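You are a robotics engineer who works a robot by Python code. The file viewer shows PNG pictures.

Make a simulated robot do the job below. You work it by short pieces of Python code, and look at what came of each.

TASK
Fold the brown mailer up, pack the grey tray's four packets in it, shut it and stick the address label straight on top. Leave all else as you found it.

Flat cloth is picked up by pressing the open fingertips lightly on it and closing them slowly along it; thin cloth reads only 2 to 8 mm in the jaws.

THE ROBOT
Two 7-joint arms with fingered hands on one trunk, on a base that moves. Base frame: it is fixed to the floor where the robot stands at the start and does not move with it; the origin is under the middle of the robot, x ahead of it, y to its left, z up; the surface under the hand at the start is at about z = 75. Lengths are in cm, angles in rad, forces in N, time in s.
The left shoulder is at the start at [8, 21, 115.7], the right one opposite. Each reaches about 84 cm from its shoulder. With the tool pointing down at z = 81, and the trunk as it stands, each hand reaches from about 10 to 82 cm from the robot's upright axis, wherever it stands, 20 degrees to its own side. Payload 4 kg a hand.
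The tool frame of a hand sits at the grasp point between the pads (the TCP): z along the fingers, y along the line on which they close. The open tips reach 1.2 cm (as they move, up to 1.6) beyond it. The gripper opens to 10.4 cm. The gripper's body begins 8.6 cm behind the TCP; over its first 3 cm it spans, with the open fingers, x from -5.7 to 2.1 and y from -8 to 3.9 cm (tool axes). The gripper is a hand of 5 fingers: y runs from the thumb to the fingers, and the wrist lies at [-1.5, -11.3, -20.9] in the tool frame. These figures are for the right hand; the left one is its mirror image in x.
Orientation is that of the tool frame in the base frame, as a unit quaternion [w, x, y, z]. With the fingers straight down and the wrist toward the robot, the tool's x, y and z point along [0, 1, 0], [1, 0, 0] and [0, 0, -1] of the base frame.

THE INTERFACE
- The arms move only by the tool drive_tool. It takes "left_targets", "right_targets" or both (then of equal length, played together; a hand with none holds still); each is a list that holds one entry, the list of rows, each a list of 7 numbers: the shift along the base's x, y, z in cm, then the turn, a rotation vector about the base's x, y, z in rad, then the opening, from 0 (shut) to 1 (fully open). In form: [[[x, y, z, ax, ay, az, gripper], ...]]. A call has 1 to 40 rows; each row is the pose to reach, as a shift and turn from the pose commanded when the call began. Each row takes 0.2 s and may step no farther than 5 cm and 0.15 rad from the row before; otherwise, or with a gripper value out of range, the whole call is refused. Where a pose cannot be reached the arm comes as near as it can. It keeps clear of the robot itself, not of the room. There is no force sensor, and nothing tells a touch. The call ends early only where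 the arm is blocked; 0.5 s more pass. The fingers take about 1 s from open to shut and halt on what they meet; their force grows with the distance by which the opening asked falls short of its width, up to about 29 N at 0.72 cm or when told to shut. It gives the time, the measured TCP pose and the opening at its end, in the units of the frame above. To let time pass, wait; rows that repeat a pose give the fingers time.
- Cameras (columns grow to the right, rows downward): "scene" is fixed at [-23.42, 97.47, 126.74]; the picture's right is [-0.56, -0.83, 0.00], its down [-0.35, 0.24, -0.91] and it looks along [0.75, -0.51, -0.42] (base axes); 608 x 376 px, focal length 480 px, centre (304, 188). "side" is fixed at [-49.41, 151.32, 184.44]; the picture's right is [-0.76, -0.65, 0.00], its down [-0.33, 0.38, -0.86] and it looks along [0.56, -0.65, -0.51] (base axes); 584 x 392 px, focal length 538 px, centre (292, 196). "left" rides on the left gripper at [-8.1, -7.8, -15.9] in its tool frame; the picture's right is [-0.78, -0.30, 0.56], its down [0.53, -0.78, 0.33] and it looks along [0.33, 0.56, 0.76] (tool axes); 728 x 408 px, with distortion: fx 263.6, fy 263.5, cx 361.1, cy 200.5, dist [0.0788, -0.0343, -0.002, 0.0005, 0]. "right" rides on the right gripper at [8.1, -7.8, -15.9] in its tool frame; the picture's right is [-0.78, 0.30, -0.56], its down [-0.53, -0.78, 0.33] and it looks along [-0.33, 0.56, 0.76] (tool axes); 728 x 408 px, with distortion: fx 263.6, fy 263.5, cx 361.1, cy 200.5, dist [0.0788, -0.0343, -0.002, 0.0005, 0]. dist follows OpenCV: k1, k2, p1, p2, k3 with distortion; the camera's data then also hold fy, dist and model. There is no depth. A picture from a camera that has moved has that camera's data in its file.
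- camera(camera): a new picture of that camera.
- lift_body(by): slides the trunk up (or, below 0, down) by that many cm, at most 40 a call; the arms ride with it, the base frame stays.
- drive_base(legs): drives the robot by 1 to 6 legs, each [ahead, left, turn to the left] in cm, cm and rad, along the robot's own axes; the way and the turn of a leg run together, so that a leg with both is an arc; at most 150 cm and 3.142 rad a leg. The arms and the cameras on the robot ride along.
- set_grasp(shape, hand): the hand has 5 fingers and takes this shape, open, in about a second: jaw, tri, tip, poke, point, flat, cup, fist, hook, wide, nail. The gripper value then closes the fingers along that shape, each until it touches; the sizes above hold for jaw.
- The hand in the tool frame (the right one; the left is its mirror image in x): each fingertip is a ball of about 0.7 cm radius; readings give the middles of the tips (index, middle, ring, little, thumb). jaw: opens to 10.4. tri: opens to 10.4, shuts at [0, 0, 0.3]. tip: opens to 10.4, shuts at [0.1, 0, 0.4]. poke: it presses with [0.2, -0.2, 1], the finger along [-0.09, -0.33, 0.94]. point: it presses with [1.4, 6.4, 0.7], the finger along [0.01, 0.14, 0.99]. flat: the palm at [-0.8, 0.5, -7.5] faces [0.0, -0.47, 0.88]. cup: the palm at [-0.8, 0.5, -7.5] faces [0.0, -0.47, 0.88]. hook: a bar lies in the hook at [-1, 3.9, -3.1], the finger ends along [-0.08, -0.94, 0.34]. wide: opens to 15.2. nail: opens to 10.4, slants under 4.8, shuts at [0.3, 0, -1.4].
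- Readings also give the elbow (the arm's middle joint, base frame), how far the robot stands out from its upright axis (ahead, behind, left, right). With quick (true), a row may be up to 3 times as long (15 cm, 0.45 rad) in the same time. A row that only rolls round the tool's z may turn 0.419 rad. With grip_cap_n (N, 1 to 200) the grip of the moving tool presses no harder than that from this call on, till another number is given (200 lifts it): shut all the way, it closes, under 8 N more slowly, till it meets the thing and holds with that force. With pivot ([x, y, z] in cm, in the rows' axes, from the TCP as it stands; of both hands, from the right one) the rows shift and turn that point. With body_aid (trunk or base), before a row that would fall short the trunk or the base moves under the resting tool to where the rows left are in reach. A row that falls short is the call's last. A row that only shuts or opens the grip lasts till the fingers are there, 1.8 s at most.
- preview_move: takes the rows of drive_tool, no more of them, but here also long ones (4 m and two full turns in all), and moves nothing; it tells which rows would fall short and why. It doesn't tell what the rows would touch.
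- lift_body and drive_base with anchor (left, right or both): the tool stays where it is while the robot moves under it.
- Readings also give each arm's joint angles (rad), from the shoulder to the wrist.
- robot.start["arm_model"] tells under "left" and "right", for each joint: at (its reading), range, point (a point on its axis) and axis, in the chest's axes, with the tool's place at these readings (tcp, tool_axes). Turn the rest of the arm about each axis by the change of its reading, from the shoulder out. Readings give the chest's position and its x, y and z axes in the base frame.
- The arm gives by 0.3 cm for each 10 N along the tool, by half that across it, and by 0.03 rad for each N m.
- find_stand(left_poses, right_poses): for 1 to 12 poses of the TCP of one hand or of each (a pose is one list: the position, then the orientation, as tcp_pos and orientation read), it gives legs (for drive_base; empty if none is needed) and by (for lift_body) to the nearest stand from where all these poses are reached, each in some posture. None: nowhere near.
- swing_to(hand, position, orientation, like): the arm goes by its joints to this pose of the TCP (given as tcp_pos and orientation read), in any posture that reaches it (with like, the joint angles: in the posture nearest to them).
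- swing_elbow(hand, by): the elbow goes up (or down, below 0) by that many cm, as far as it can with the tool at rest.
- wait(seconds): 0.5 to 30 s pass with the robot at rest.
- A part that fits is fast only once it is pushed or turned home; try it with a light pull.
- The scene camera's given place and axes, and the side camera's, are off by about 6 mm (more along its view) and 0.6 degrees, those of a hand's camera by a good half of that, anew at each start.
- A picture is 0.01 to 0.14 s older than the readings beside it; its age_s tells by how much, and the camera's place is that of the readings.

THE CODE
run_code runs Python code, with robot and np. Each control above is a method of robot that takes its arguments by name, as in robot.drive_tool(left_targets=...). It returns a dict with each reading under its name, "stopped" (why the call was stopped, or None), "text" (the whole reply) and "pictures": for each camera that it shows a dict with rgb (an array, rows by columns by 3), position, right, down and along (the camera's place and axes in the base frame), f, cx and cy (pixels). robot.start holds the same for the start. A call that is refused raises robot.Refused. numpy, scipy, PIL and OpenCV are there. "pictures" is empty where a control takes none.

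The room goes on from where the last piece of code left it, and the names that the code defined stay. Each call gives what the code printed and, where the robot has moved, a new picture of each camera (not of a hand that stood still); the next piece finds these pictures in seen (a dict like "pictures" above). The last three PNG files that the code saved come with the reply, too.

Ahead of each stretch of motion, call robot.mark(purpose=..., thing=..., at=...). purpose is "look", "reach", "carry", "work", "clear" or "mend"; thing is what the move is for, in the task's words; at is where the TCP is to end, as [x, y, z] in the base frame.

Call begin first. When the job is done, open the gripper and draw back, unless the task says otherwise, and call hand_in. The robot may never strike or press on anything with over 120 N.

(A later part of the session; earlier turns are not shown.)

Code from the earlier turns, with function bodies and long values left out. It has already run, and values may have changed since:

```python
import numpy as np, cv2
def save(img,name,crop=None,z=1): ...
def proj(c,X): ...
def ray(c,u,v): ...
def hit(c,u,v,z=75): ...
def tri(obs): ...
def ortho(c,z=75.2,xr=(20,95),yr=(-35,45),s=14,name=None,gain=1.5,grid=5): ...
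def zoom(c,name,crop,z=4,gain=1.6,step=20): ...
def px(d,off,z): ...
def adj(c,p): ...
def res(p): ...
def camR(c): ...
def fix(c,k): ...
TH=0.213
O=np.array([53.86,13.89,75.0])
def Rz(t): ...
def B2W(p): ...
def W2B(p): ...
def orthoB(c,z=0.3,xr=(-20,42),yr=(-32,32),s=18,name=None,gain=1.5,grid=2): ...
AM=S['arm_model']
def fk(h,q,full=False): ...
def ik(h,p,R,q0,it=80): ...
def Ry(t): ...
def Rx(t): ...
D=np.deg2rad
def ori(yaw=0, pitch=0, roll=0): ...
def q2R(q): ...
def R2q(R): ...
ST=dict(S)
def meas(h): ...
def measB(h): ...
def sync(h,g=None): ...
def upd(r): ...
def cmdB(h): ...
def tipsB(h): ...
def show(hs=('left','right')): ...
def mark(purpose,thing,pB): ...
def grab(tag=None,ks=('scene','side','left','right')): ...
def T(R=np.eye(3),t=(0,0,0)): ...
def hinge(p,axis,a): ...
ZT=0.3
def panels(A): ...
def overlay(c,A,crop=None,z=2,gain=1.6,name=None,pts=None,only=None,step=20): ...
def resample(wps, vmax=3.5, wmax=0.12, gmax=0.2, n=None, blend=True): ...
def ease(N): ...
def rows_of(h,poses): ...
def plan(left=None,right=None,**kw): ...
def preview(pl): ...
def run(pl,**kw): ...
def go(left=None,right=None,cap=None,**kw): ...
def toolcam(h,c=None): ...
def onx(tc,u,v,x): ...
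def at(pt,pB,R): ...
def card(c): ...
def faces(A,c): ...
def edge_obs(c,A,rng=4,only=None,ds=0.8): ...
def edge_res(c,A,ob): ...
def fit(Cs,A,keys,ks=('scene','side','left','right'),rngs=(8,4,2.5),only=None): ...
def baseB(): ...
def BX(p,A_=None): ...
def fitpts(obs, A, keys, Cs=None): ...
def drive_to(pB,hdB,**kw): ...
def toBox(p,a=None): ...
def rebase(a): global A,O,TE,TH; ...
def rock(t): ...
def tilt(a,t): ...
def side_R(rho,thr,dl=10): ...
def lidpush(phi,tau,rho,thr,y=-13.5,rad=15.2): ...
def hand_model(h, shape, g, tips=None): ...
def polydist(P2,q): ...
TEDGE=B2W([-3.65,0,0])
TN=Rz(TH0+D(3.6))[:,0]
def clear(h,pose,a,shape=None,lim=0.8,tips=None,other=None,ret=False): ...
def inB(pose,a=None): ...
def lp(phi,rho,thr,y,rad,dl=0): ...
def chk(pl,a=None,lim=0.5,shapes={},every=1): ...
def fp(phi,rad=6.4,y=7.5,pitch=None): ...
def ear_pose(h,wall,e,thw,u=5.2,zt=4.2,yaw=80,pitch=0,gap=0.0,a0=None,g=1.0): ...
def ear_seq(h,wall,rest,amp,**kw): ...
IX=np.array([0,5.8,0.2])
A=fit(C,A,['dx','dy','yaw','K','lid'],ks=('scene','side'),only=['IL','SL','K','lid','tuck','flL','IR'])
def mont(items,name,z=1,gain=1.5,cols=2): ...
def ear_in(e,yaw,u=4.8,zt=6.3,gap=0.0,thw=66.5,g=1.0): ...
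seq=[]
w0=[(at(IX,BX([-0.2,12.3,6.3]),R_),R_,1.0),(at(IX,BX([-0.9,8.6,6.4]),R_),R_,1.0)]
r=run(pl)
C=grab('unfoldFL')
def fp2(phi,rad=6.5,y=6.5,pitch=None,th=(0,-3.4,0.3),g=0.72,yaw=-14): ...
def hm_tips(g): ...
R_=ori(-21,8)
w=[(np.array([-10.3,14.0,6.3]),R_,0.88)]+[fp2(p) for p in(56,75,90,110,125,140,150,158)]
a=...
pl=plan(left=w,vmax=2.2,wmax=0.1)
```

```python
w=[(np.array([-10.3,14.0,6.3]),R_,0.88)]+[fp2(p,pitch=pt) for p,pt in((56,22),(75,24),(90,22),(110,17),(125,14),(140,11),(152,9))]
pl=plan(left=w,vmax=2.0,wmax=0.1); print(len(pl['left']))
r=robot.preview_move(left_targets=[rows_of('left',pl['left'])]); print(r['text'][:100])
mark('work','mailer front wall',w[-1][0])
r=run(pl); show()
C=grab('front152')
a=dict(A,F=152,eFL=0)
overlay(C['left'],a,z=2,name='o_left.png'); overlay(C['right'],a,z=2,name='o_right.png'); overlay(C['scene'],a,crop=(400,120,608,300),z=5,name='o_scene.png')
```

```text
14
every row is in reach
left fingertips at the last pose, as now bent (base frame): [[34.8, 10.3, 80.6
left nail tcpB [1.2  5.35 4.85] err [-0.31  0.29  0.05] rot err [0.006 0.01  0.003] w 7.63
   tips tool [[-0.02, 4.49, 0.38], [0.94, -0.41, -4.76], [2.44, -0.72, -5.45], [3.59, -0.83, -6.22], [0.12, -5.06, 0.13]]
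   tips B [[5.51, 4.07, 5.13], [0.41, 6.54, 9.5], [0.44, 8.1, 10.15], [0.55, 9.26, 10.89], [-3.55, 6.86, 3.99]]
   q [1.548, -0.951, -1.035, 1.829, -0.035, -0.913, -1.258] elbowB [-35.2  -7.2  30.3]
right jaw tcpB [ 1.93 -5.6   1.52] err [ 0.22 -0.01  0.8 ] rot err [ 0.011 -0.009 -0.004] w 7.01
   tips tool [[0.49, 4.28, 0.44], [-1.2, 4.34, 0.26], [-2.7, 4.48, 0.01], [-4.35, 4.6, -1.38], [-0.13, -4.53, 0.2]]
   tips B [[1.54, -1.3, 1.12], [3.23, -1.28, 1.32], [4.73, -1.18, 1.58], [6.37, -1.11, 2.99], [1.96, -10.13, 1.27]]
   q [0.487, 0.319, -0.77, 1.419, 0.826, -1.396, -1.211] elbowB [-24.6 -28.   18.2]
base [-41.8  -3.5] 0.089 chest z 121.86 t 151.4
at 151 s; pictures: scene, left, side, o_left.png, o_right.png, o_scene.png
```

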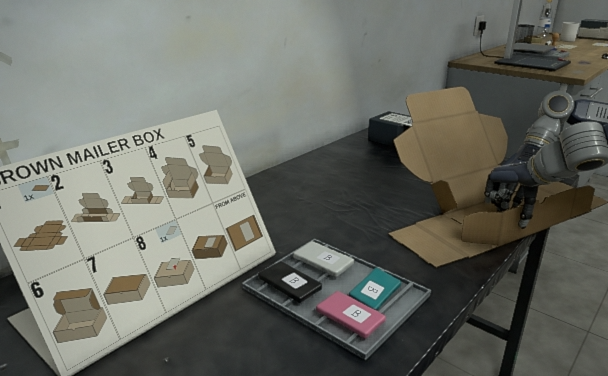

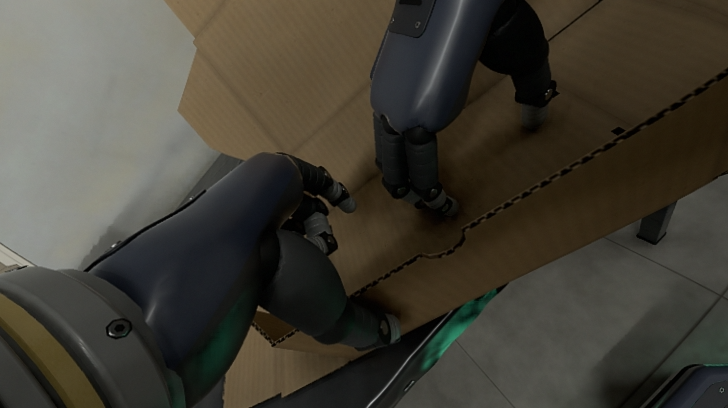

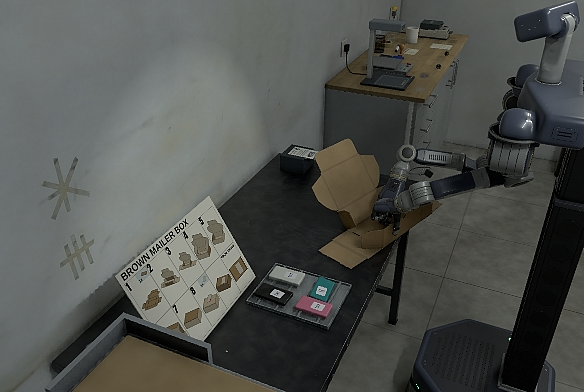

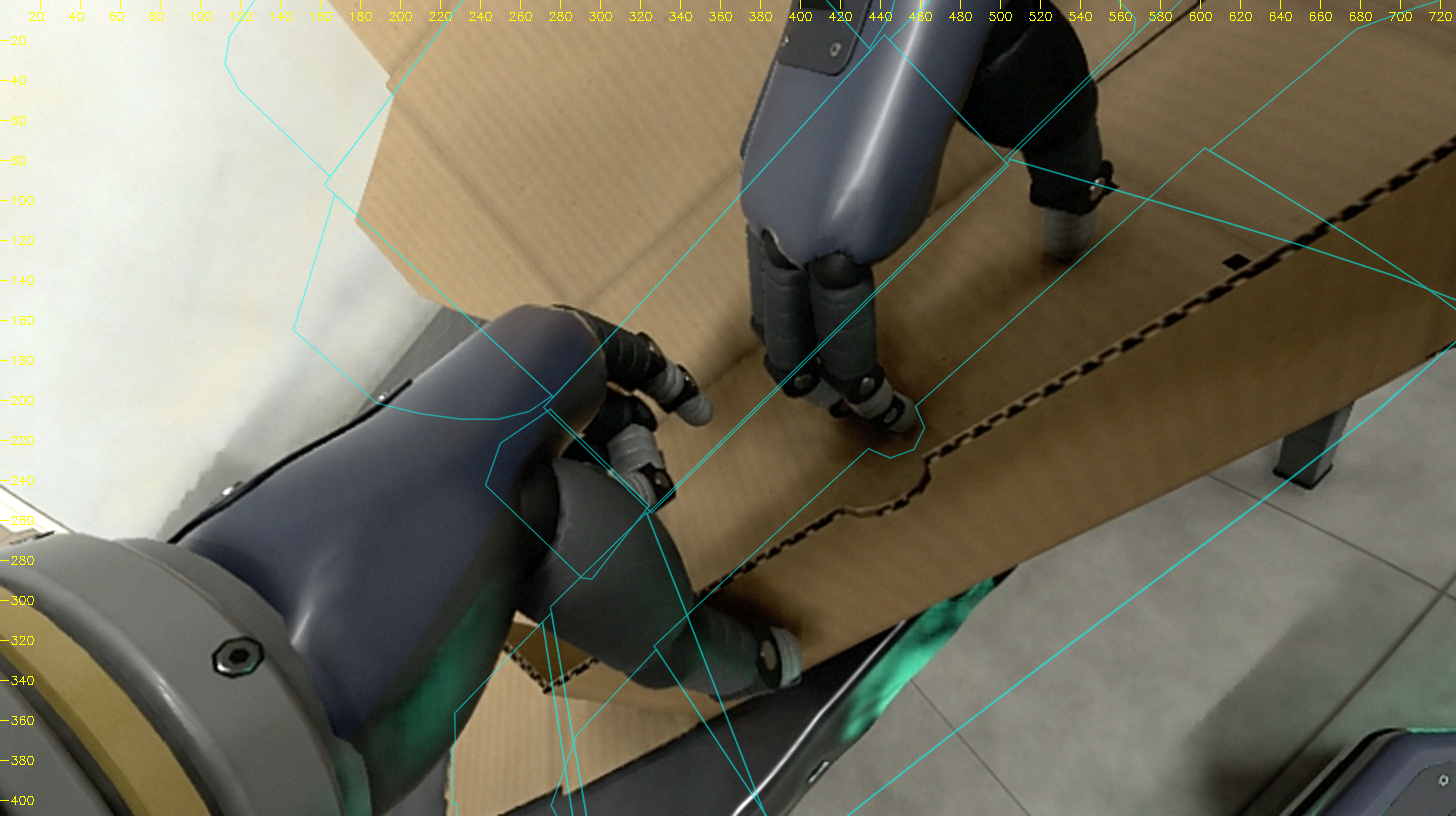

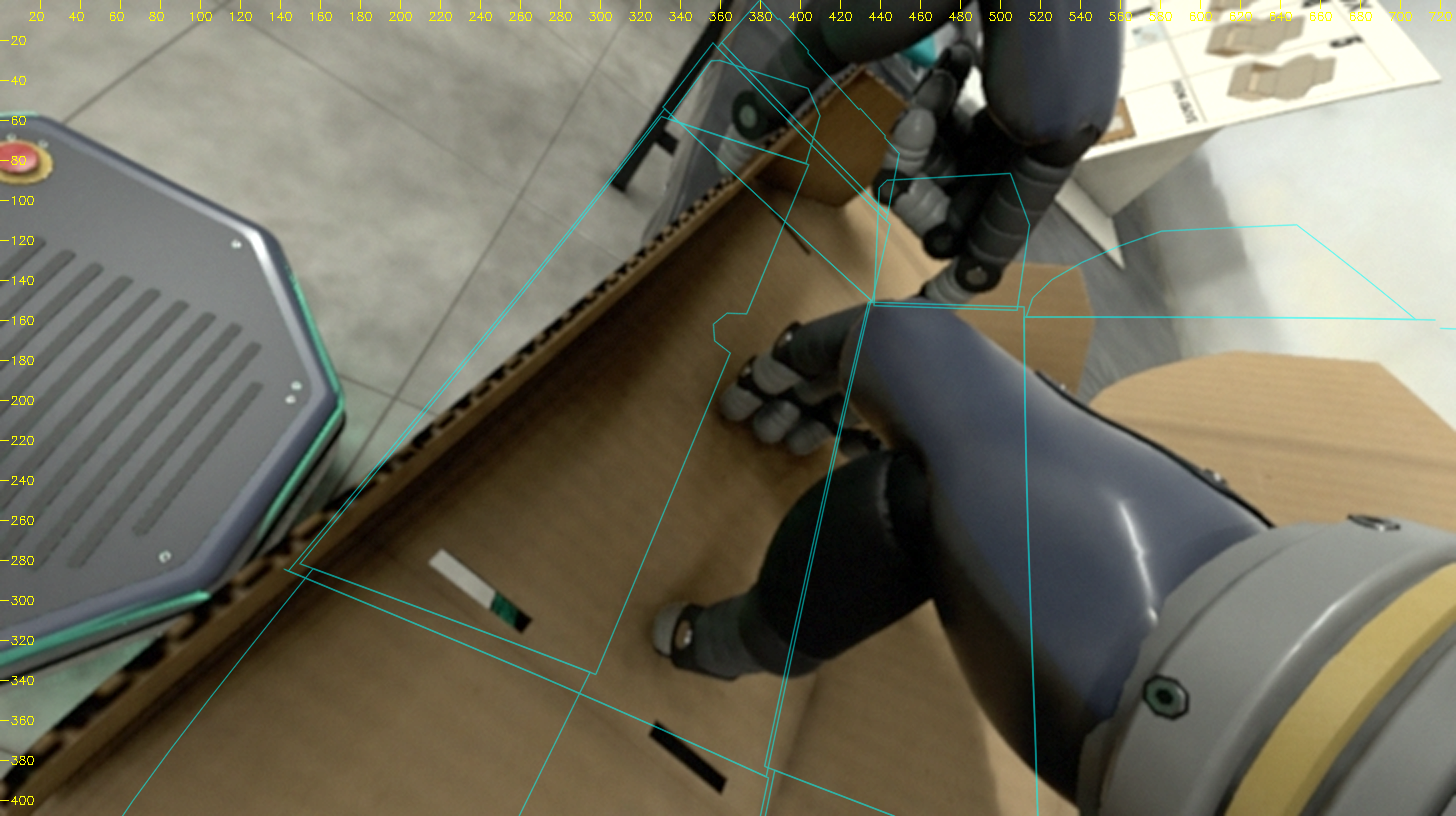

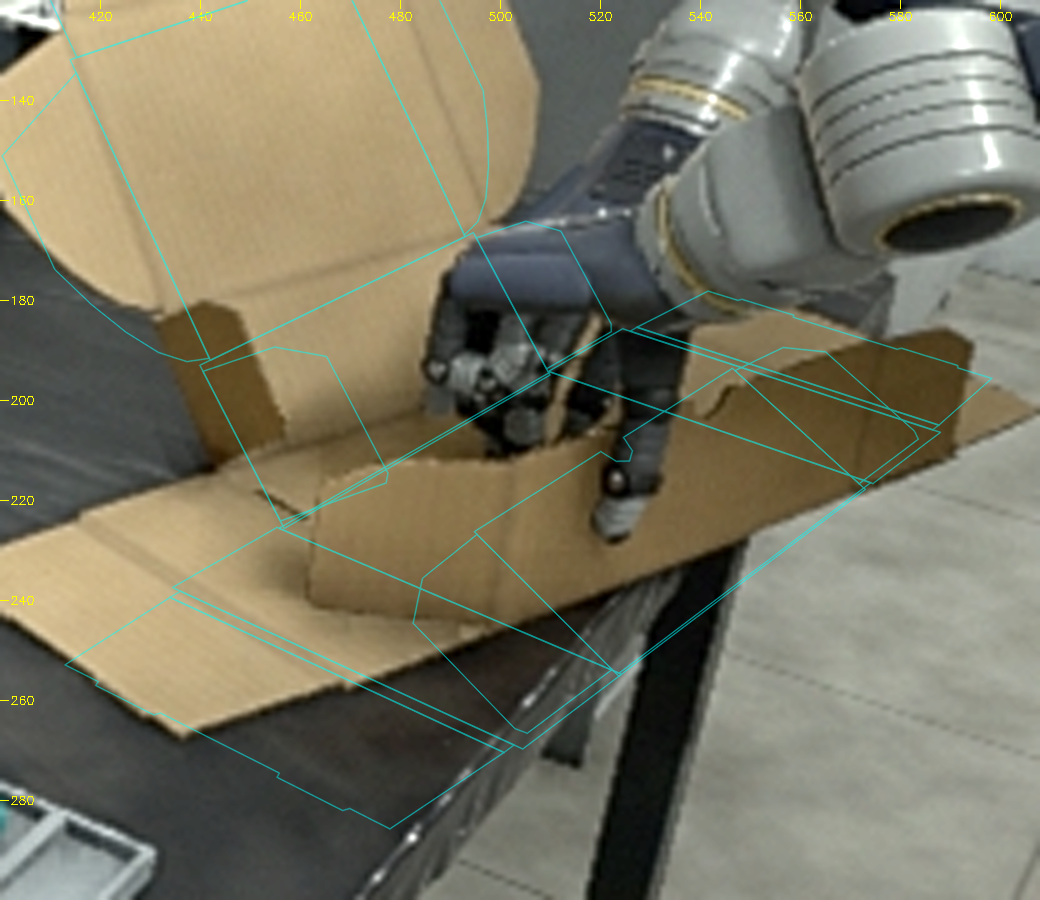

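```python
a=dict(A,dx=2.6,dy=-0.6,yaw=-16,F=100,eFL=35)
a=fit(C,a,['dx','dy','yaw','K','lid'],ks=('scene','side'),rngs=(10,6,3,2.5))
print(a)
overlay(C['left'],a,z=2,name='o_left.png'); overlay(C['right'],a,z=2,name='o_right.png'); overlay(C['scene'],a,crop=(380,120,608,300),z=5,name='o_scene.png')
```

```text
{'dx': 2.82, 'dy': -0.95, 'yaw': -13.92, 'K': 48.58, 'lid': 3.79} {'scene': (261, 0.25), 'side': (243, 0.22)}
{'dx': np.float64(2.82), 'dy': np.float64(-0.95), 'yaw': np.float64(-13.92), 'F': 100, 'K': np.float64(48.58), 'lid': np.float64(3.79), 'flR': np.float64(1.84), 'flL': 0, 'tuck': 0, 'eFL': 35, 'eKL': 80}
at 151 s; pictures: o_left.png, o_right.png, o_scene.png
```

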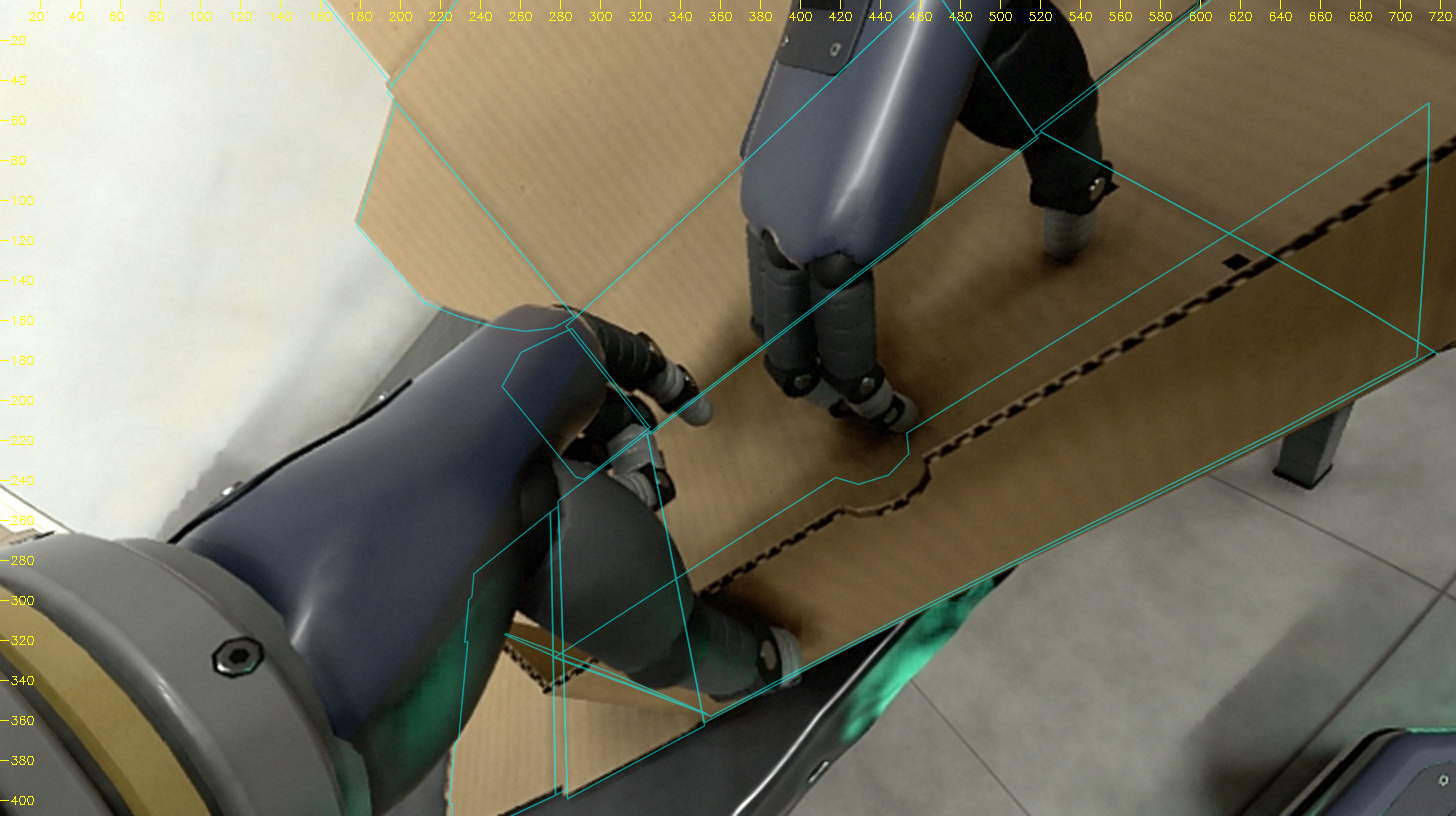

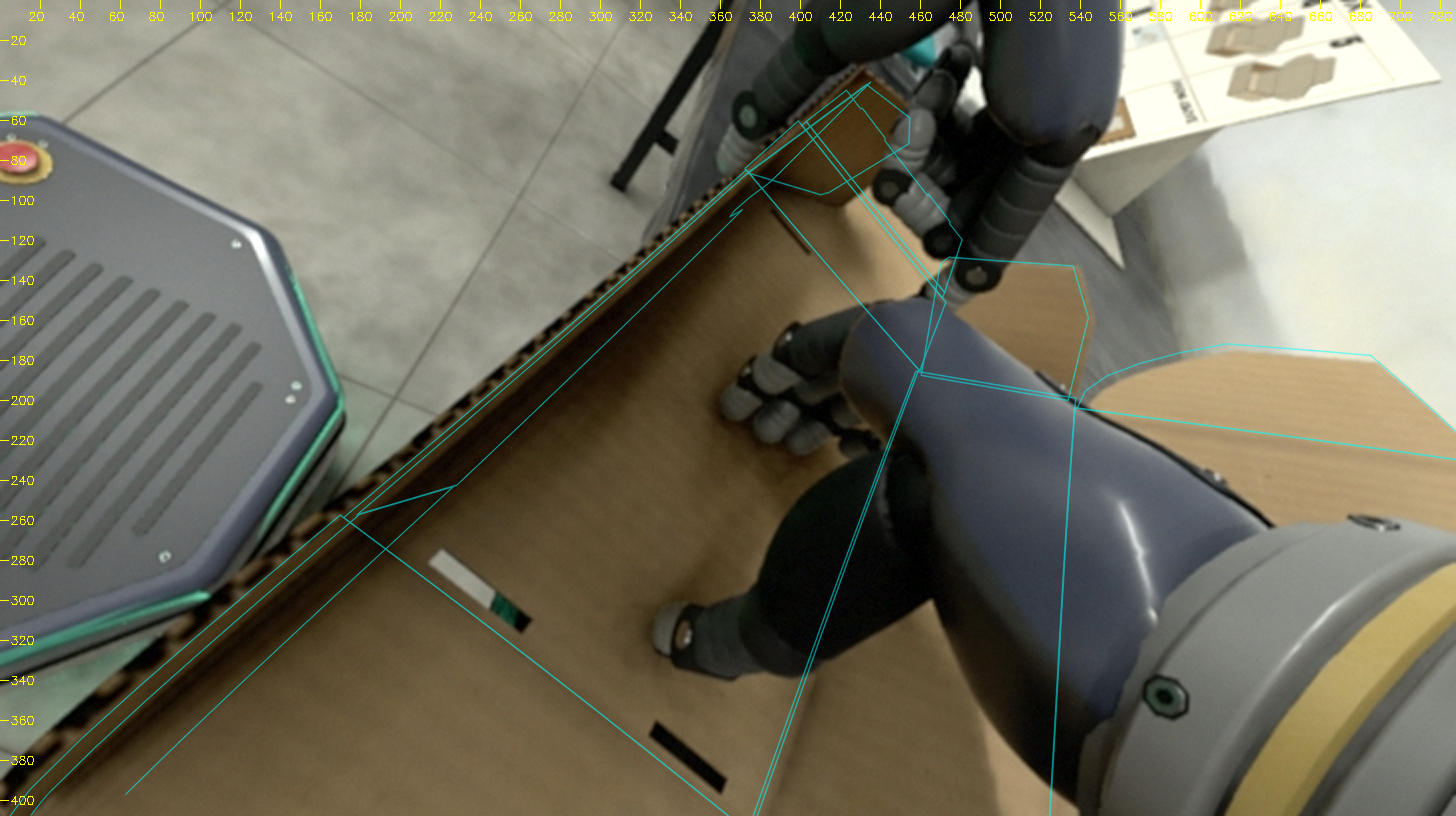

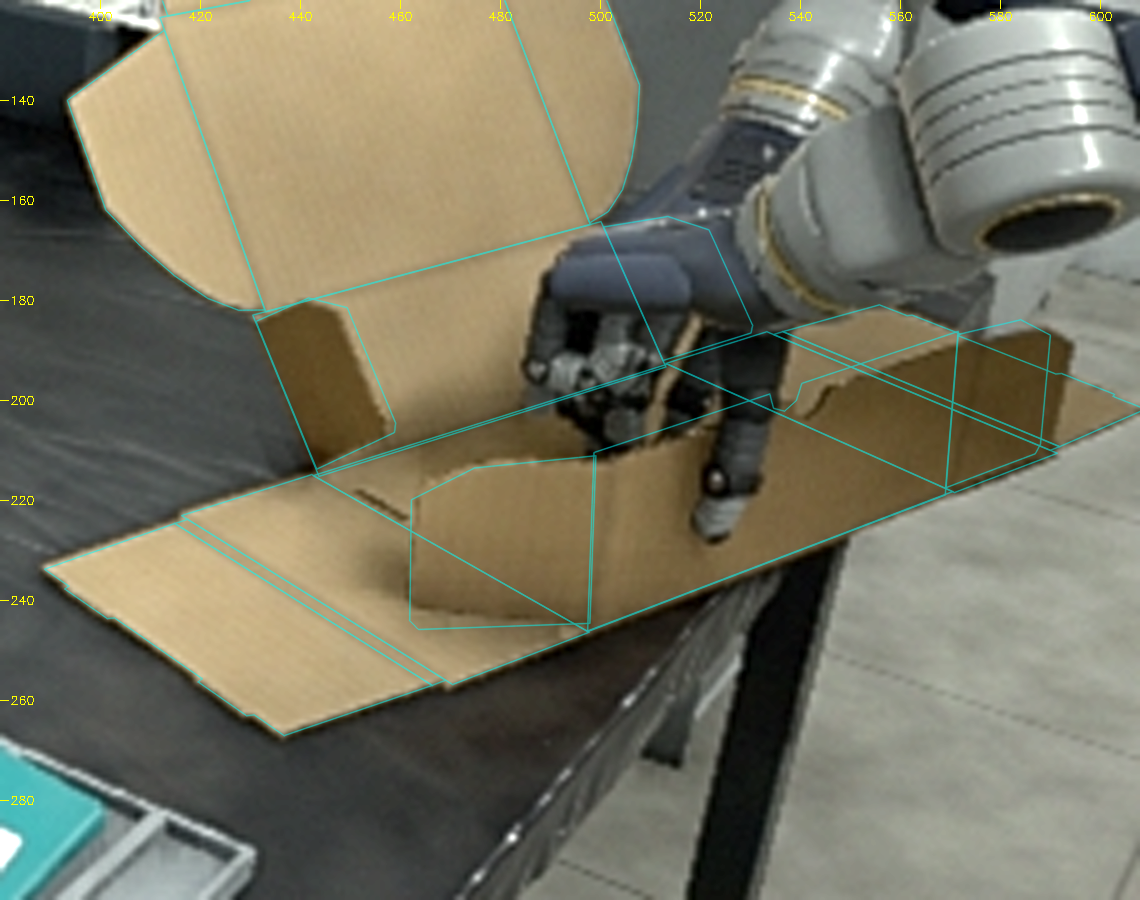

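```python
obs=[('left',421,254,'F',(-15.4,1.05,0.15)),('left',463,229,'F',(-15.4,-1.05,0.15)),('scene',462,241,'eFL',(-8.1,19.0,0)),('scene',464,216.5,'eFL',(-13.7,19.05,0)),('scene',501,211.5,'F',(-15.4,11.9,0)),('right',421,103,'eFL',(-8.1,19.0,0.3)),('right',432,35,'eFL',(-14.95,16.6,0.3))]
a=fitpts(obs[:6],a,['F','eFL'])
A=a
zoom(C['scene'],'z1.png',(450,200,530,260),z=14,gain=1.4,step=10)
overlay(C['right'],a,crop=(340,10,500,130),z=8,name='o_right.png')
print(np.round(toBox(tipsB('left')[4]),2))
```

```text
{'F': 94.24, 'eFL': 44.94} [3.1, -1.2, -0.9, 1.0, -0.1, 0.6, 0.1, 0.5, 2.3, 0.6, -4.0, 1.1]
[-8.06  6.05  3.99]
at 151 s; pictures: z1.png, o_right.png
```

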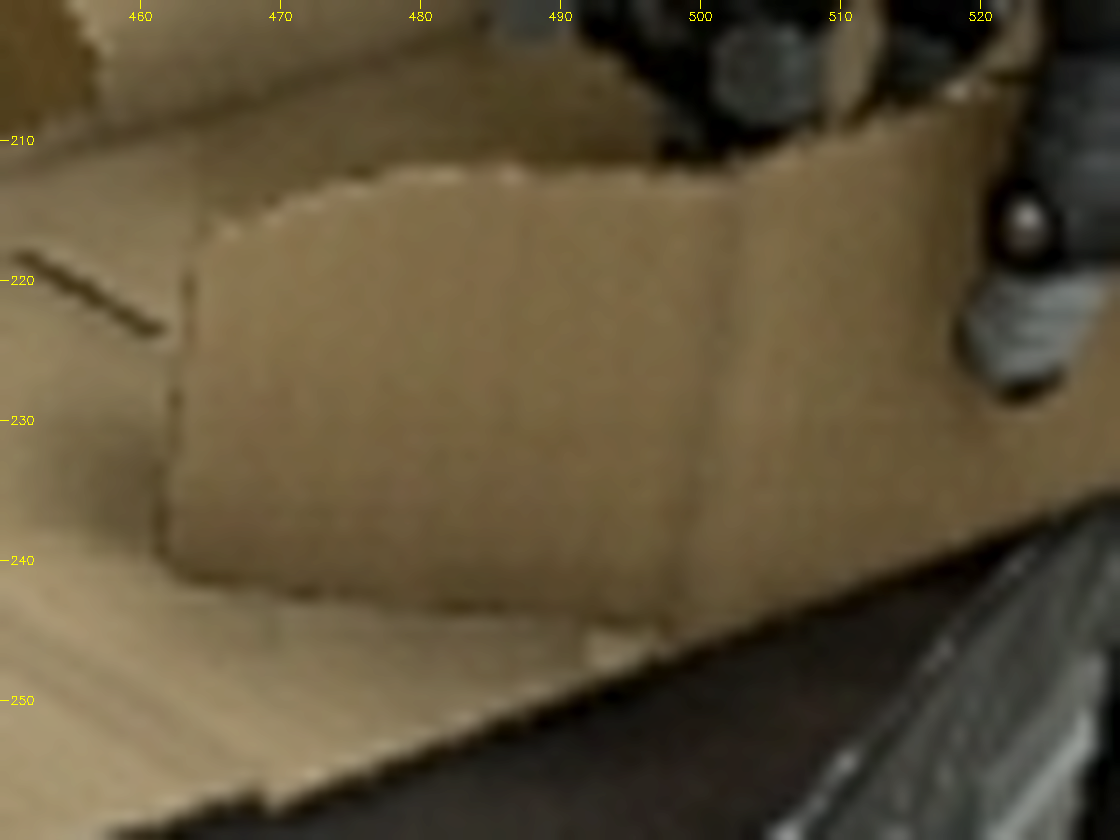

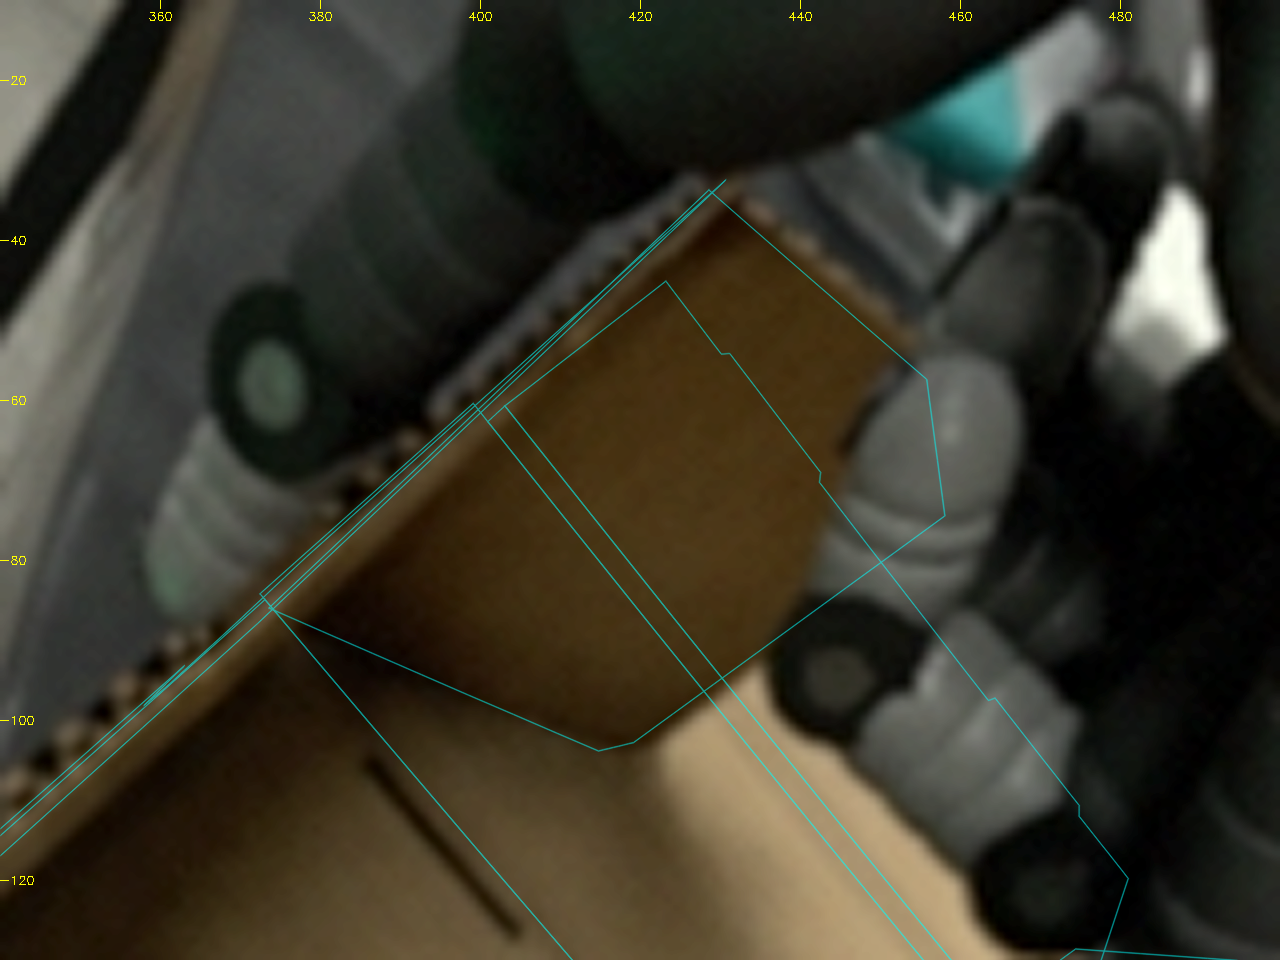

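```python
rebase(A)
A.update(F=66.5,eFL=45)
print(O,TH,baseB())
for y in(-28,-20,-12,0,12,20,28):
    xs=np.linspace(-25,15,401); e=[(B2W([x,y,0])-TEDGE)@TN for x in xs]; print(y,round(xs[np.argmin(np.abs(e))],1),end=' | ')
print()
for h in('left','right'):
    print(h,[ (np.round(j['range'],2).tolist()) for j in AM[h]['joints']] if 'joints' in AM[h] else AM[h].keys())
p,R,g=cmdB('left'); print(np.round(p,2),np.round(R,2),g); print(np.round(tipsB('left'),1)); print(np.round(tipsB('right'),1))
```

```text
[31.39845267  5.29215095 75.        ] -0.05979496208671373 (array([-42.73782229, -13.1696715 ]), np.float64(0.3317949620867138))
-28 3.3 | -20 0.5 | -12 -2.3 | 0 -6.5 | 12 -10.7 | 20 -13.5 | 28 -16.2 | 
left dict_keys(['at', 'range', 'point', 'axis', 'slides', 'tcp', 'tool_axes'])
right dict_keys(['at', 'range', 'point', 'axis', 'slides', 'tcp', 'tool_axes'])
[-2.71  5.52  4.8 ] [[ 0.04  0.99  0.16]
 [ 1.   -0.04 -0.01]
 [ 0.    0.16 -0.99]] 0.72
[[ 1.4  5.5  5.1]
 [-4.1  6.7  9.5]
 [-4.5  8.2 10.1]
 [-4.7  9.4 10.9]
 [-8.1  6.   4. ]]
[[-1.2 -0.6  1.1]
 [ 0.5 -0.2  1.3]
 [ 1.9  0.2  1.6]
 [ 3.5  0.7  3. ]
 [ 1.4 -9.1  1.3]]
at 151 s; pictures: none, as the robot has not moved
```

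```python
print(np.round(AM['left']['range'],2).tolist()); print(np.round(AM['right']['range'],2).tolist())
def chest(stand=None):
    if stand is None:
        return np.array(ST['chest position']),np.array(ST['chest axes']).T
    x,y,hd,z=stand; Rc=Rz(hd+TH); p=B2W([x,y,0]); p=p+Rc@[0.6,0,0]; p[2]=z
    return p,Rc
def reach(h,poses,stand=None,q0=None,verbose=True):
    cp,Rc=chest(stand); q=np.array(ST[h+'_joint angles'] if q0 is None else q0); out=[]
    rg=np.array(AM[h]['range'])
    for p,R,g in poses:
        q,e,el=ik(h,Rc.T@(B2W(p)-cp),Rc.T@Rz(TH)@R,q); m=np.minimum(q-rg[:,0],rg[:,1]-q)
        out.append((q,e,m.min()))
        if verbose: print(h[0],np.round(p,1),'err %.2f'%e,'q',np.round(q,2),'margin %.2f@%d'%(m.min(),m.argmin()+1),'elbow',np.round(W2B(Rc@el+cp),0))
    return out
# check against the present readings
reach('left',[cmdB('left')]); reach('right',[cmdB('right')])
def sideL(dl,roll=0,yaw=0):  # left hand lying sideways: fingers to -y, thumb to the robot
    return Rz(D(yaw))@Ry(D(roll))@ori(0,0,-(90-dl))
print(np.round(sideL(12),2))
qL=[0.466,0.452,-0.23,1.295,0.759,-1.815,-1.628]
print('ear'); reach('left',[(np.array([-3,20,4.5]),ori(-62),1),(np.array([-6,12,4.5]),ori(-62),1)],q0=qL)
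print('floor'); reach('left',[(np.array([1,2,1]),ori(-88),1),(np.array([1,2,1]),ori(-70),1)],q0=qL)
print('H14'); reach('left',[(np.array([3.6,10.3,9]),sideL(12),1),(np.array([0,10.3,8.3]),sideL(12),1),(np.array([0,10.3,8.3]),sideL(12,0,10),1)],q0=qL)
print('right'); reach('right',[(np.array([-10,-21,4.5]),ori(80),1),(np.array([-5,-12,4.5]),ori(80),1),(np.array([13,-21,4.5]),ori(80),1),(np.array([-4,-24,0]),ori(90,30),1),(np.array([-1,-18,12]),ori(90,40),1),(np.array([-1,-11,3]),ori(90,0),1)])
```

```text
[[-1.87, 1.87], [-1.15, 2.16], [-2.57, 2.57], [0.03, 2.57], [-2.86, 2.86], [-2.01, 2.01], [-3.0, 3.0]]
[[-1.87, 1.87], [-1.15, 2.16], [-2.57, 2.57], [0.03, 2.57], [-2.86, 2.86], [-2.01, 2.01], [-3.0, 3.0]]
l [-2.7  5.5  4.8] err 0.01 q [ 1.56 -0.95 -1.04  1.81 -0.02 -0.9  -1.26] margin 0.21@2 elbow [-36. -15.  30.]
r [ 0.  -4.8  0.7] err 0.01 q [ 0.48  0.32 -0.77  1.39  0.83 -1.39 -1.22] margin 0.62@6 elbow [-20. -33.  18.]
[[ 0.    1.    0.  ]
 [ 0.21  0.   -0.98]
 [-0.98  0.   -0.21]]
ear
l [-3.  20.   4.5] err 0.00 q [ 0.37  0.47 -0.23  1.25  0.76 -1.68 -1.48] margin 0.33@6 elbow [-33.  17.  19.]
l [-6.  12.   4.5] err 0.00 q [ 0.29  0.26 -0.28  1.52  0.71 -1.65 -1.33] margin 0.36@6 elbow [-37.  13.  17.]
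floor
l [1 2 1] err 0.00 q [-0.02  0.58 -0.41  0.99  0.87 -1.51 -1.54] margin 0.50@6 elbow [-28.  15.  21.]
l [1 2 1] err 0.01 q [ 0.01  0.45 -0.38  1.17  0.78 -1.38 -1.27] margin 0.62@6 elbow [-31.  14.  19.]
H14
l [ 3.6 10.3  9. ] err 0.00 q [ 0.13  0.46  0.21  0.8   1.32 -1.49 -0.43] margin 0.52@6 elbow [-31.  14.  19.]
l [ 0.  10.3  8.3] err 0.00 q [ 0.15  0.35  0.22  0.92  1.33 -1.54 -0.42] margin 0.47@6 elbow [-34.  13.  18.]
l [ 0.  10.3  8.3] err 0.01 q [ 0.1   0.2   0.26  1.1   1.4  -1.37 -0.37] margin 0.63@6 elbow [-38.  10.  17.]
right
r [-10.  -21.    4.5] err 0.00 q [ 0.99 -0.37 -0.4   2.05  0.51 -1.75 -1.59] margin 0.26@6 elbow [-39. -23.  20.]
r [ -5.  -12.    4.5] err 0.00 q [ 0.93 -0.17 -0.8   1.89  0.48 -1.53 -1.17] margin 0.48@6 elbow [-34. -28.  18.]
r [ 13.  -21.    4.5] err 0.00 q [ 0.88  0.55 -0.79  1.27  0.98 -1.43 -1.2 ] margin 0.58@6 elbow [-16. -39.  21.]
r [ -4 -24   0] err 0.00 q [ 1.45  0.05 -0.66  1.32  1.08 -1.9  -1.97] margin 0.11@6 elbow [-29. -31.  17.]
r [ -1 -18  12] err 0.00 q [ 1.33  0.1  -0.73  1.56  1.42 -1.84 -1.57] margin 0.17@6 elbow [-28. -33.  17.]
r [ -1 -11   3] err 0.00 q [ 1.    0.15 -1.05  1.66  0.72 -1.47 -1.15] margin 0.54@6 elbow [-26. -34.  17.]
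at 151 s; pictures: none, as the robot has not moved
```

```python
def ixp(c,yaw,pitch=0,g=1.0,roll=0): 
    R=ori(yaw,pitch,roll); return inB((at(IX,c,R),R,g))
tr=[ixp([-1.3,7,6.4],-2,8,0.9),ixp([-1.4,14,6.5],-14,5),ixp([-2.5,19.6,6.0],-40,2),ixp([-6.0,19.2,4.8],-58,0)]
es=[ear_pose('left','F',e,66.5+dw,yaw=62,gap=gp,u=5.3,zt=4.4) for e,dw,gp in[(45,0,0.5),(60,3,0),(78,3,0),(96,0,0),(112,-2,0),(128,-3,0),(142,-4,0),(154,-4,0)]]
for ps,a in es: print(a['eFL'],np.round(ps[0],1),np.round(ps[0]+ps[1]@IX,1),clear('left',ps,a,other=(cmdB('right'),'jaw')))
pl=plan(left=tr+[e[0] for e in es],vmax=3.0,wmax=0.13); print(len(pl['left']))
for i,ps in enumerate(pl['left'][:13]): print(i,np.round(ps[0]+ps[1]@IX,1),clear('left',ps,A,other=(cmdB('right'),'jaw')))
```

```text
45 [-9.8 22.5  4.6] [-7.  17.4  4.4] ixM-eFL:0.5 ixP-eFL:0.7
60 [-7.8 21.1  4.6] [-5.1 16.   4.4] ixM-eFL:-0.0 ixP-eFL:0.1 ixT-eFL:0.6
78 [-6.7 19.5  4.5] [-4.  14.4  4.3] ixM-eFL:-0.0 ixP-eFL:0.0 ixT-eFL:0.5
96 [-6.3 17.7  4.6] [-3.6 12.5  4.4] ixM-eFL:-0.0 ixP-eFL:0.2 ixT-eFL:0.3
112 [-6.6 15.9  4.6] [-3.9 10.8  4.4] ixM-eFL:-0.0 ixT-eFL:0.0 ixP-eFL:0.3
128 [-7.2 14.5  4.5] [-4.5  9.4  4.3] ixT-eFL:-0.0 ixM-eFL:0.1 ixP-eFL:0.6
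142 [-8.2 13.5  4.6] [-5.5  8.3  4.4] ixT-eFL:-0.0 ixM-eFL:0.2
154 [-9.1 12.7  4.6] [-6.4  7.6  4.4] ixT-eFL:-0.0 ixM-eFL:0.3
16
0 [1.7 5.8 5.8] thT-F:-0.2 thM-F:0.2 thP-F:0.5
1 [-0.4  7.2  6.2] thP-F:-0.6 thM-F:0.1 thT-F:0.7
2 [-1.3  9.3  6.4] thP-F:0.2
3 [-1.3 11.8  6.5] 
4 [-1.4 14.   6.4] 
5 [-1.6 15.8  6.3] 
6 [-1.9 17.3  6.2] 
7 [-2.4 18.7  6. ] 
8 [-3.4 19.3  5.7] 
9 [-4.8 19.2  5.2] 
10 [-5.9 18.2  4.7] ixM-eFL:0.3
11 [-5.5 16.3  4.4] ixM-eFL:-0.7 ixT-eFL:-0.4 ixP-eFL:-0.3
12 [-4.3 13.9  4.4] mdP-eFL:-0.5 mdM-eFL:-0.5
at 151 s; pictures: none, as the robot has not moved
```

```python
mark('mend','mailer front ear',es[-1][0][0])
r=run(pl); show(['left'])
C=grab('refoldFL')
a=dict(A,F=63,eFL=154)
overlay(C['left'],a,z=2,name='o_left.png'); overlay(C['right'],a,crop=(200,0,520,200),z=4,name='o_right.png')
```

```text
left nail tcpB [-9.05 12.86  4.72] err [0.08 0.15 0.09] rot err [0. 0. 0.] w 9.82
   tips tool [[0.07, 5.85, 0.32], [0.94, -0.41, -4.76], [2.44, -0.72, -5.45], [3.59, -0.83, -6.22], [0.03, -5.96, 0.19]]
   tips B [[-6.24, 7.73, 4.4], [-8.42, 13.66, 9.48], [-7.24, 14.64, 10.17], [-6.27, 15.28, 10.94], [-11.83, 18.14, 4.53]]
   q [1.176, 0.469, -1.396, 1.634, 1.056, -1.433, -1.152] elbowB [-42.9  22.4  19.7]
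base [-42.7 -13.2] 0.332 chest z 121.82 t 155.7
at 156 s; pictures: scene, left, side, o_left.png, o_right.png
```

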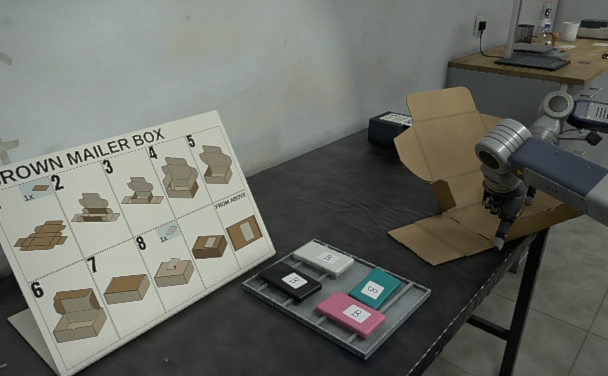

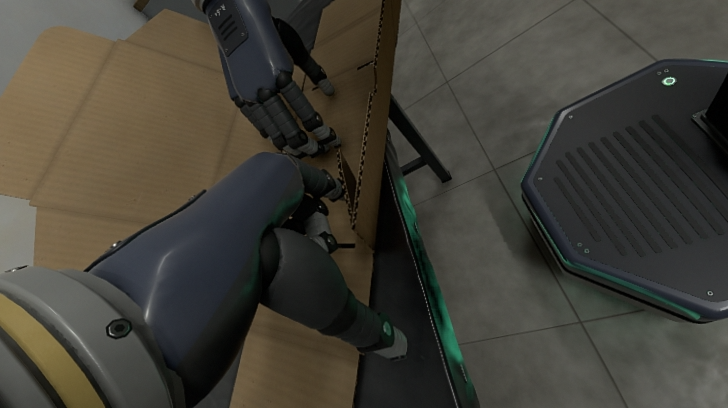

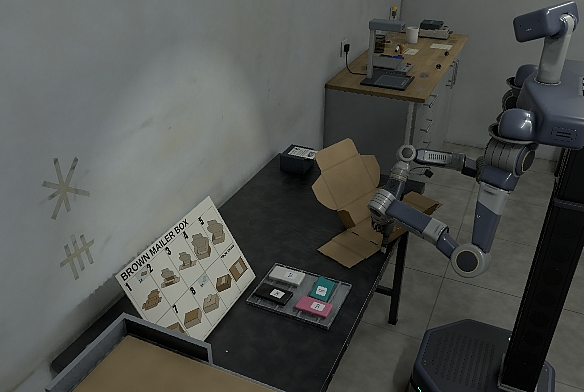

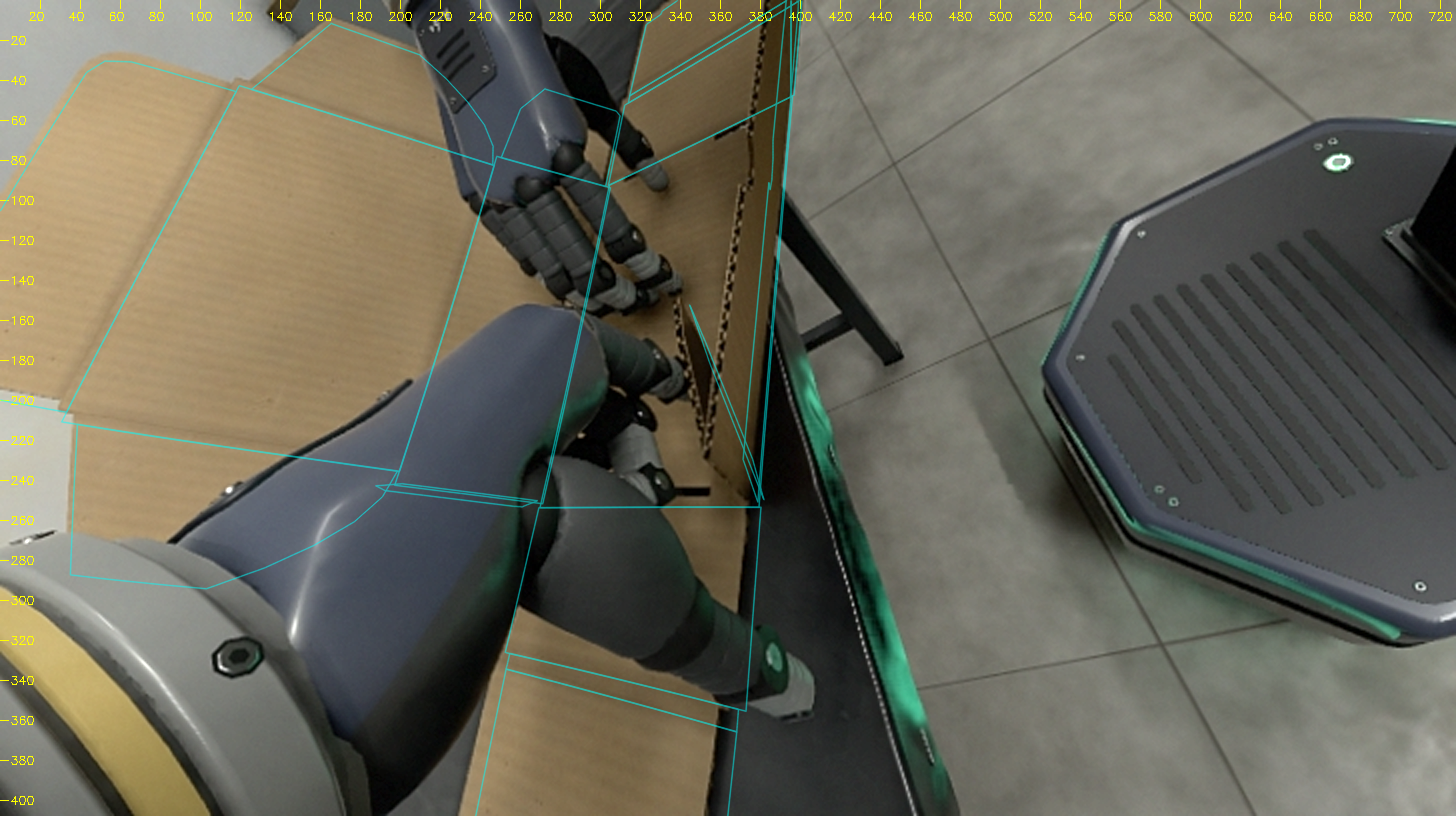

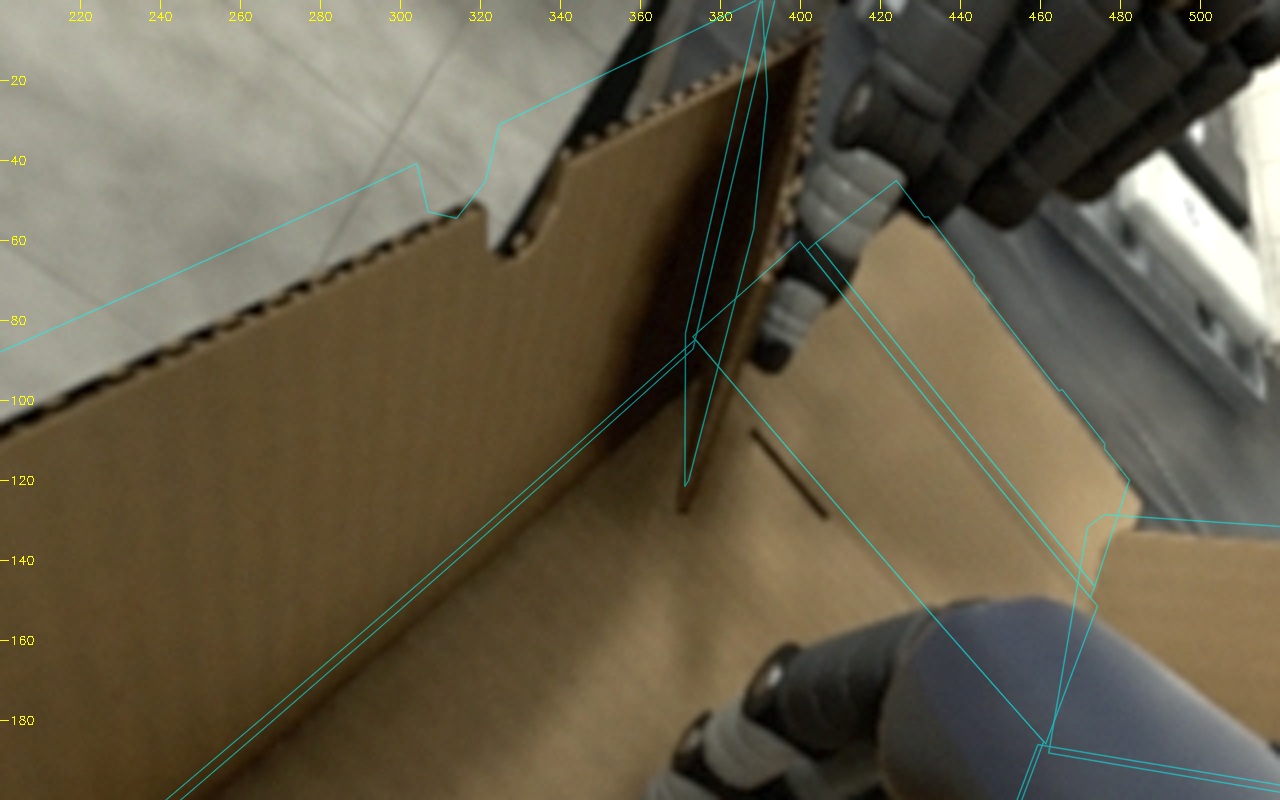

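```python
a=dict(A,F=71,eFL=154)
a=fit(C,a,['dx','dy','yaw','K','lid'],ks=('scene','side'),rngs=(4,2.5))
obs=[('right',321,51,'F',(-15.4,-1.05,0.3)),('right',341,39,'F',(-15.4,1.05,0.3)),('right',403,7,'F',(-15.4,11.9,0.3)),('right',370.5,128,'eFL',(-8.2,19.0,0.15)),('left',353,229,'F',(-15.4,11.9,0.15)),('left',337.5,149,'eFL',(-13.7,19.05,0.15))]
a=fitpts(obs,a,['F','eFL'])
overlay(C['right'],a,crop=(200,0,520,200),z=4,name='o_right.png')
```

```text
{'dx': 0.19, 'dy': -0.02, 'yaw': -0.88, 'K': 48.9, 'lid': 3.41} {'scene': (211, 0.3), 'side': (223, 0.24)}
{'F': 69.41, 'eFL': 157.88} [0.4, -0.5, -0.1, 1.4, 3.8, -1.2, -0.3, -2.1, 2.5, 2.5, 1.3, 5.9]
at 156 s; pictures: o_right.png
```

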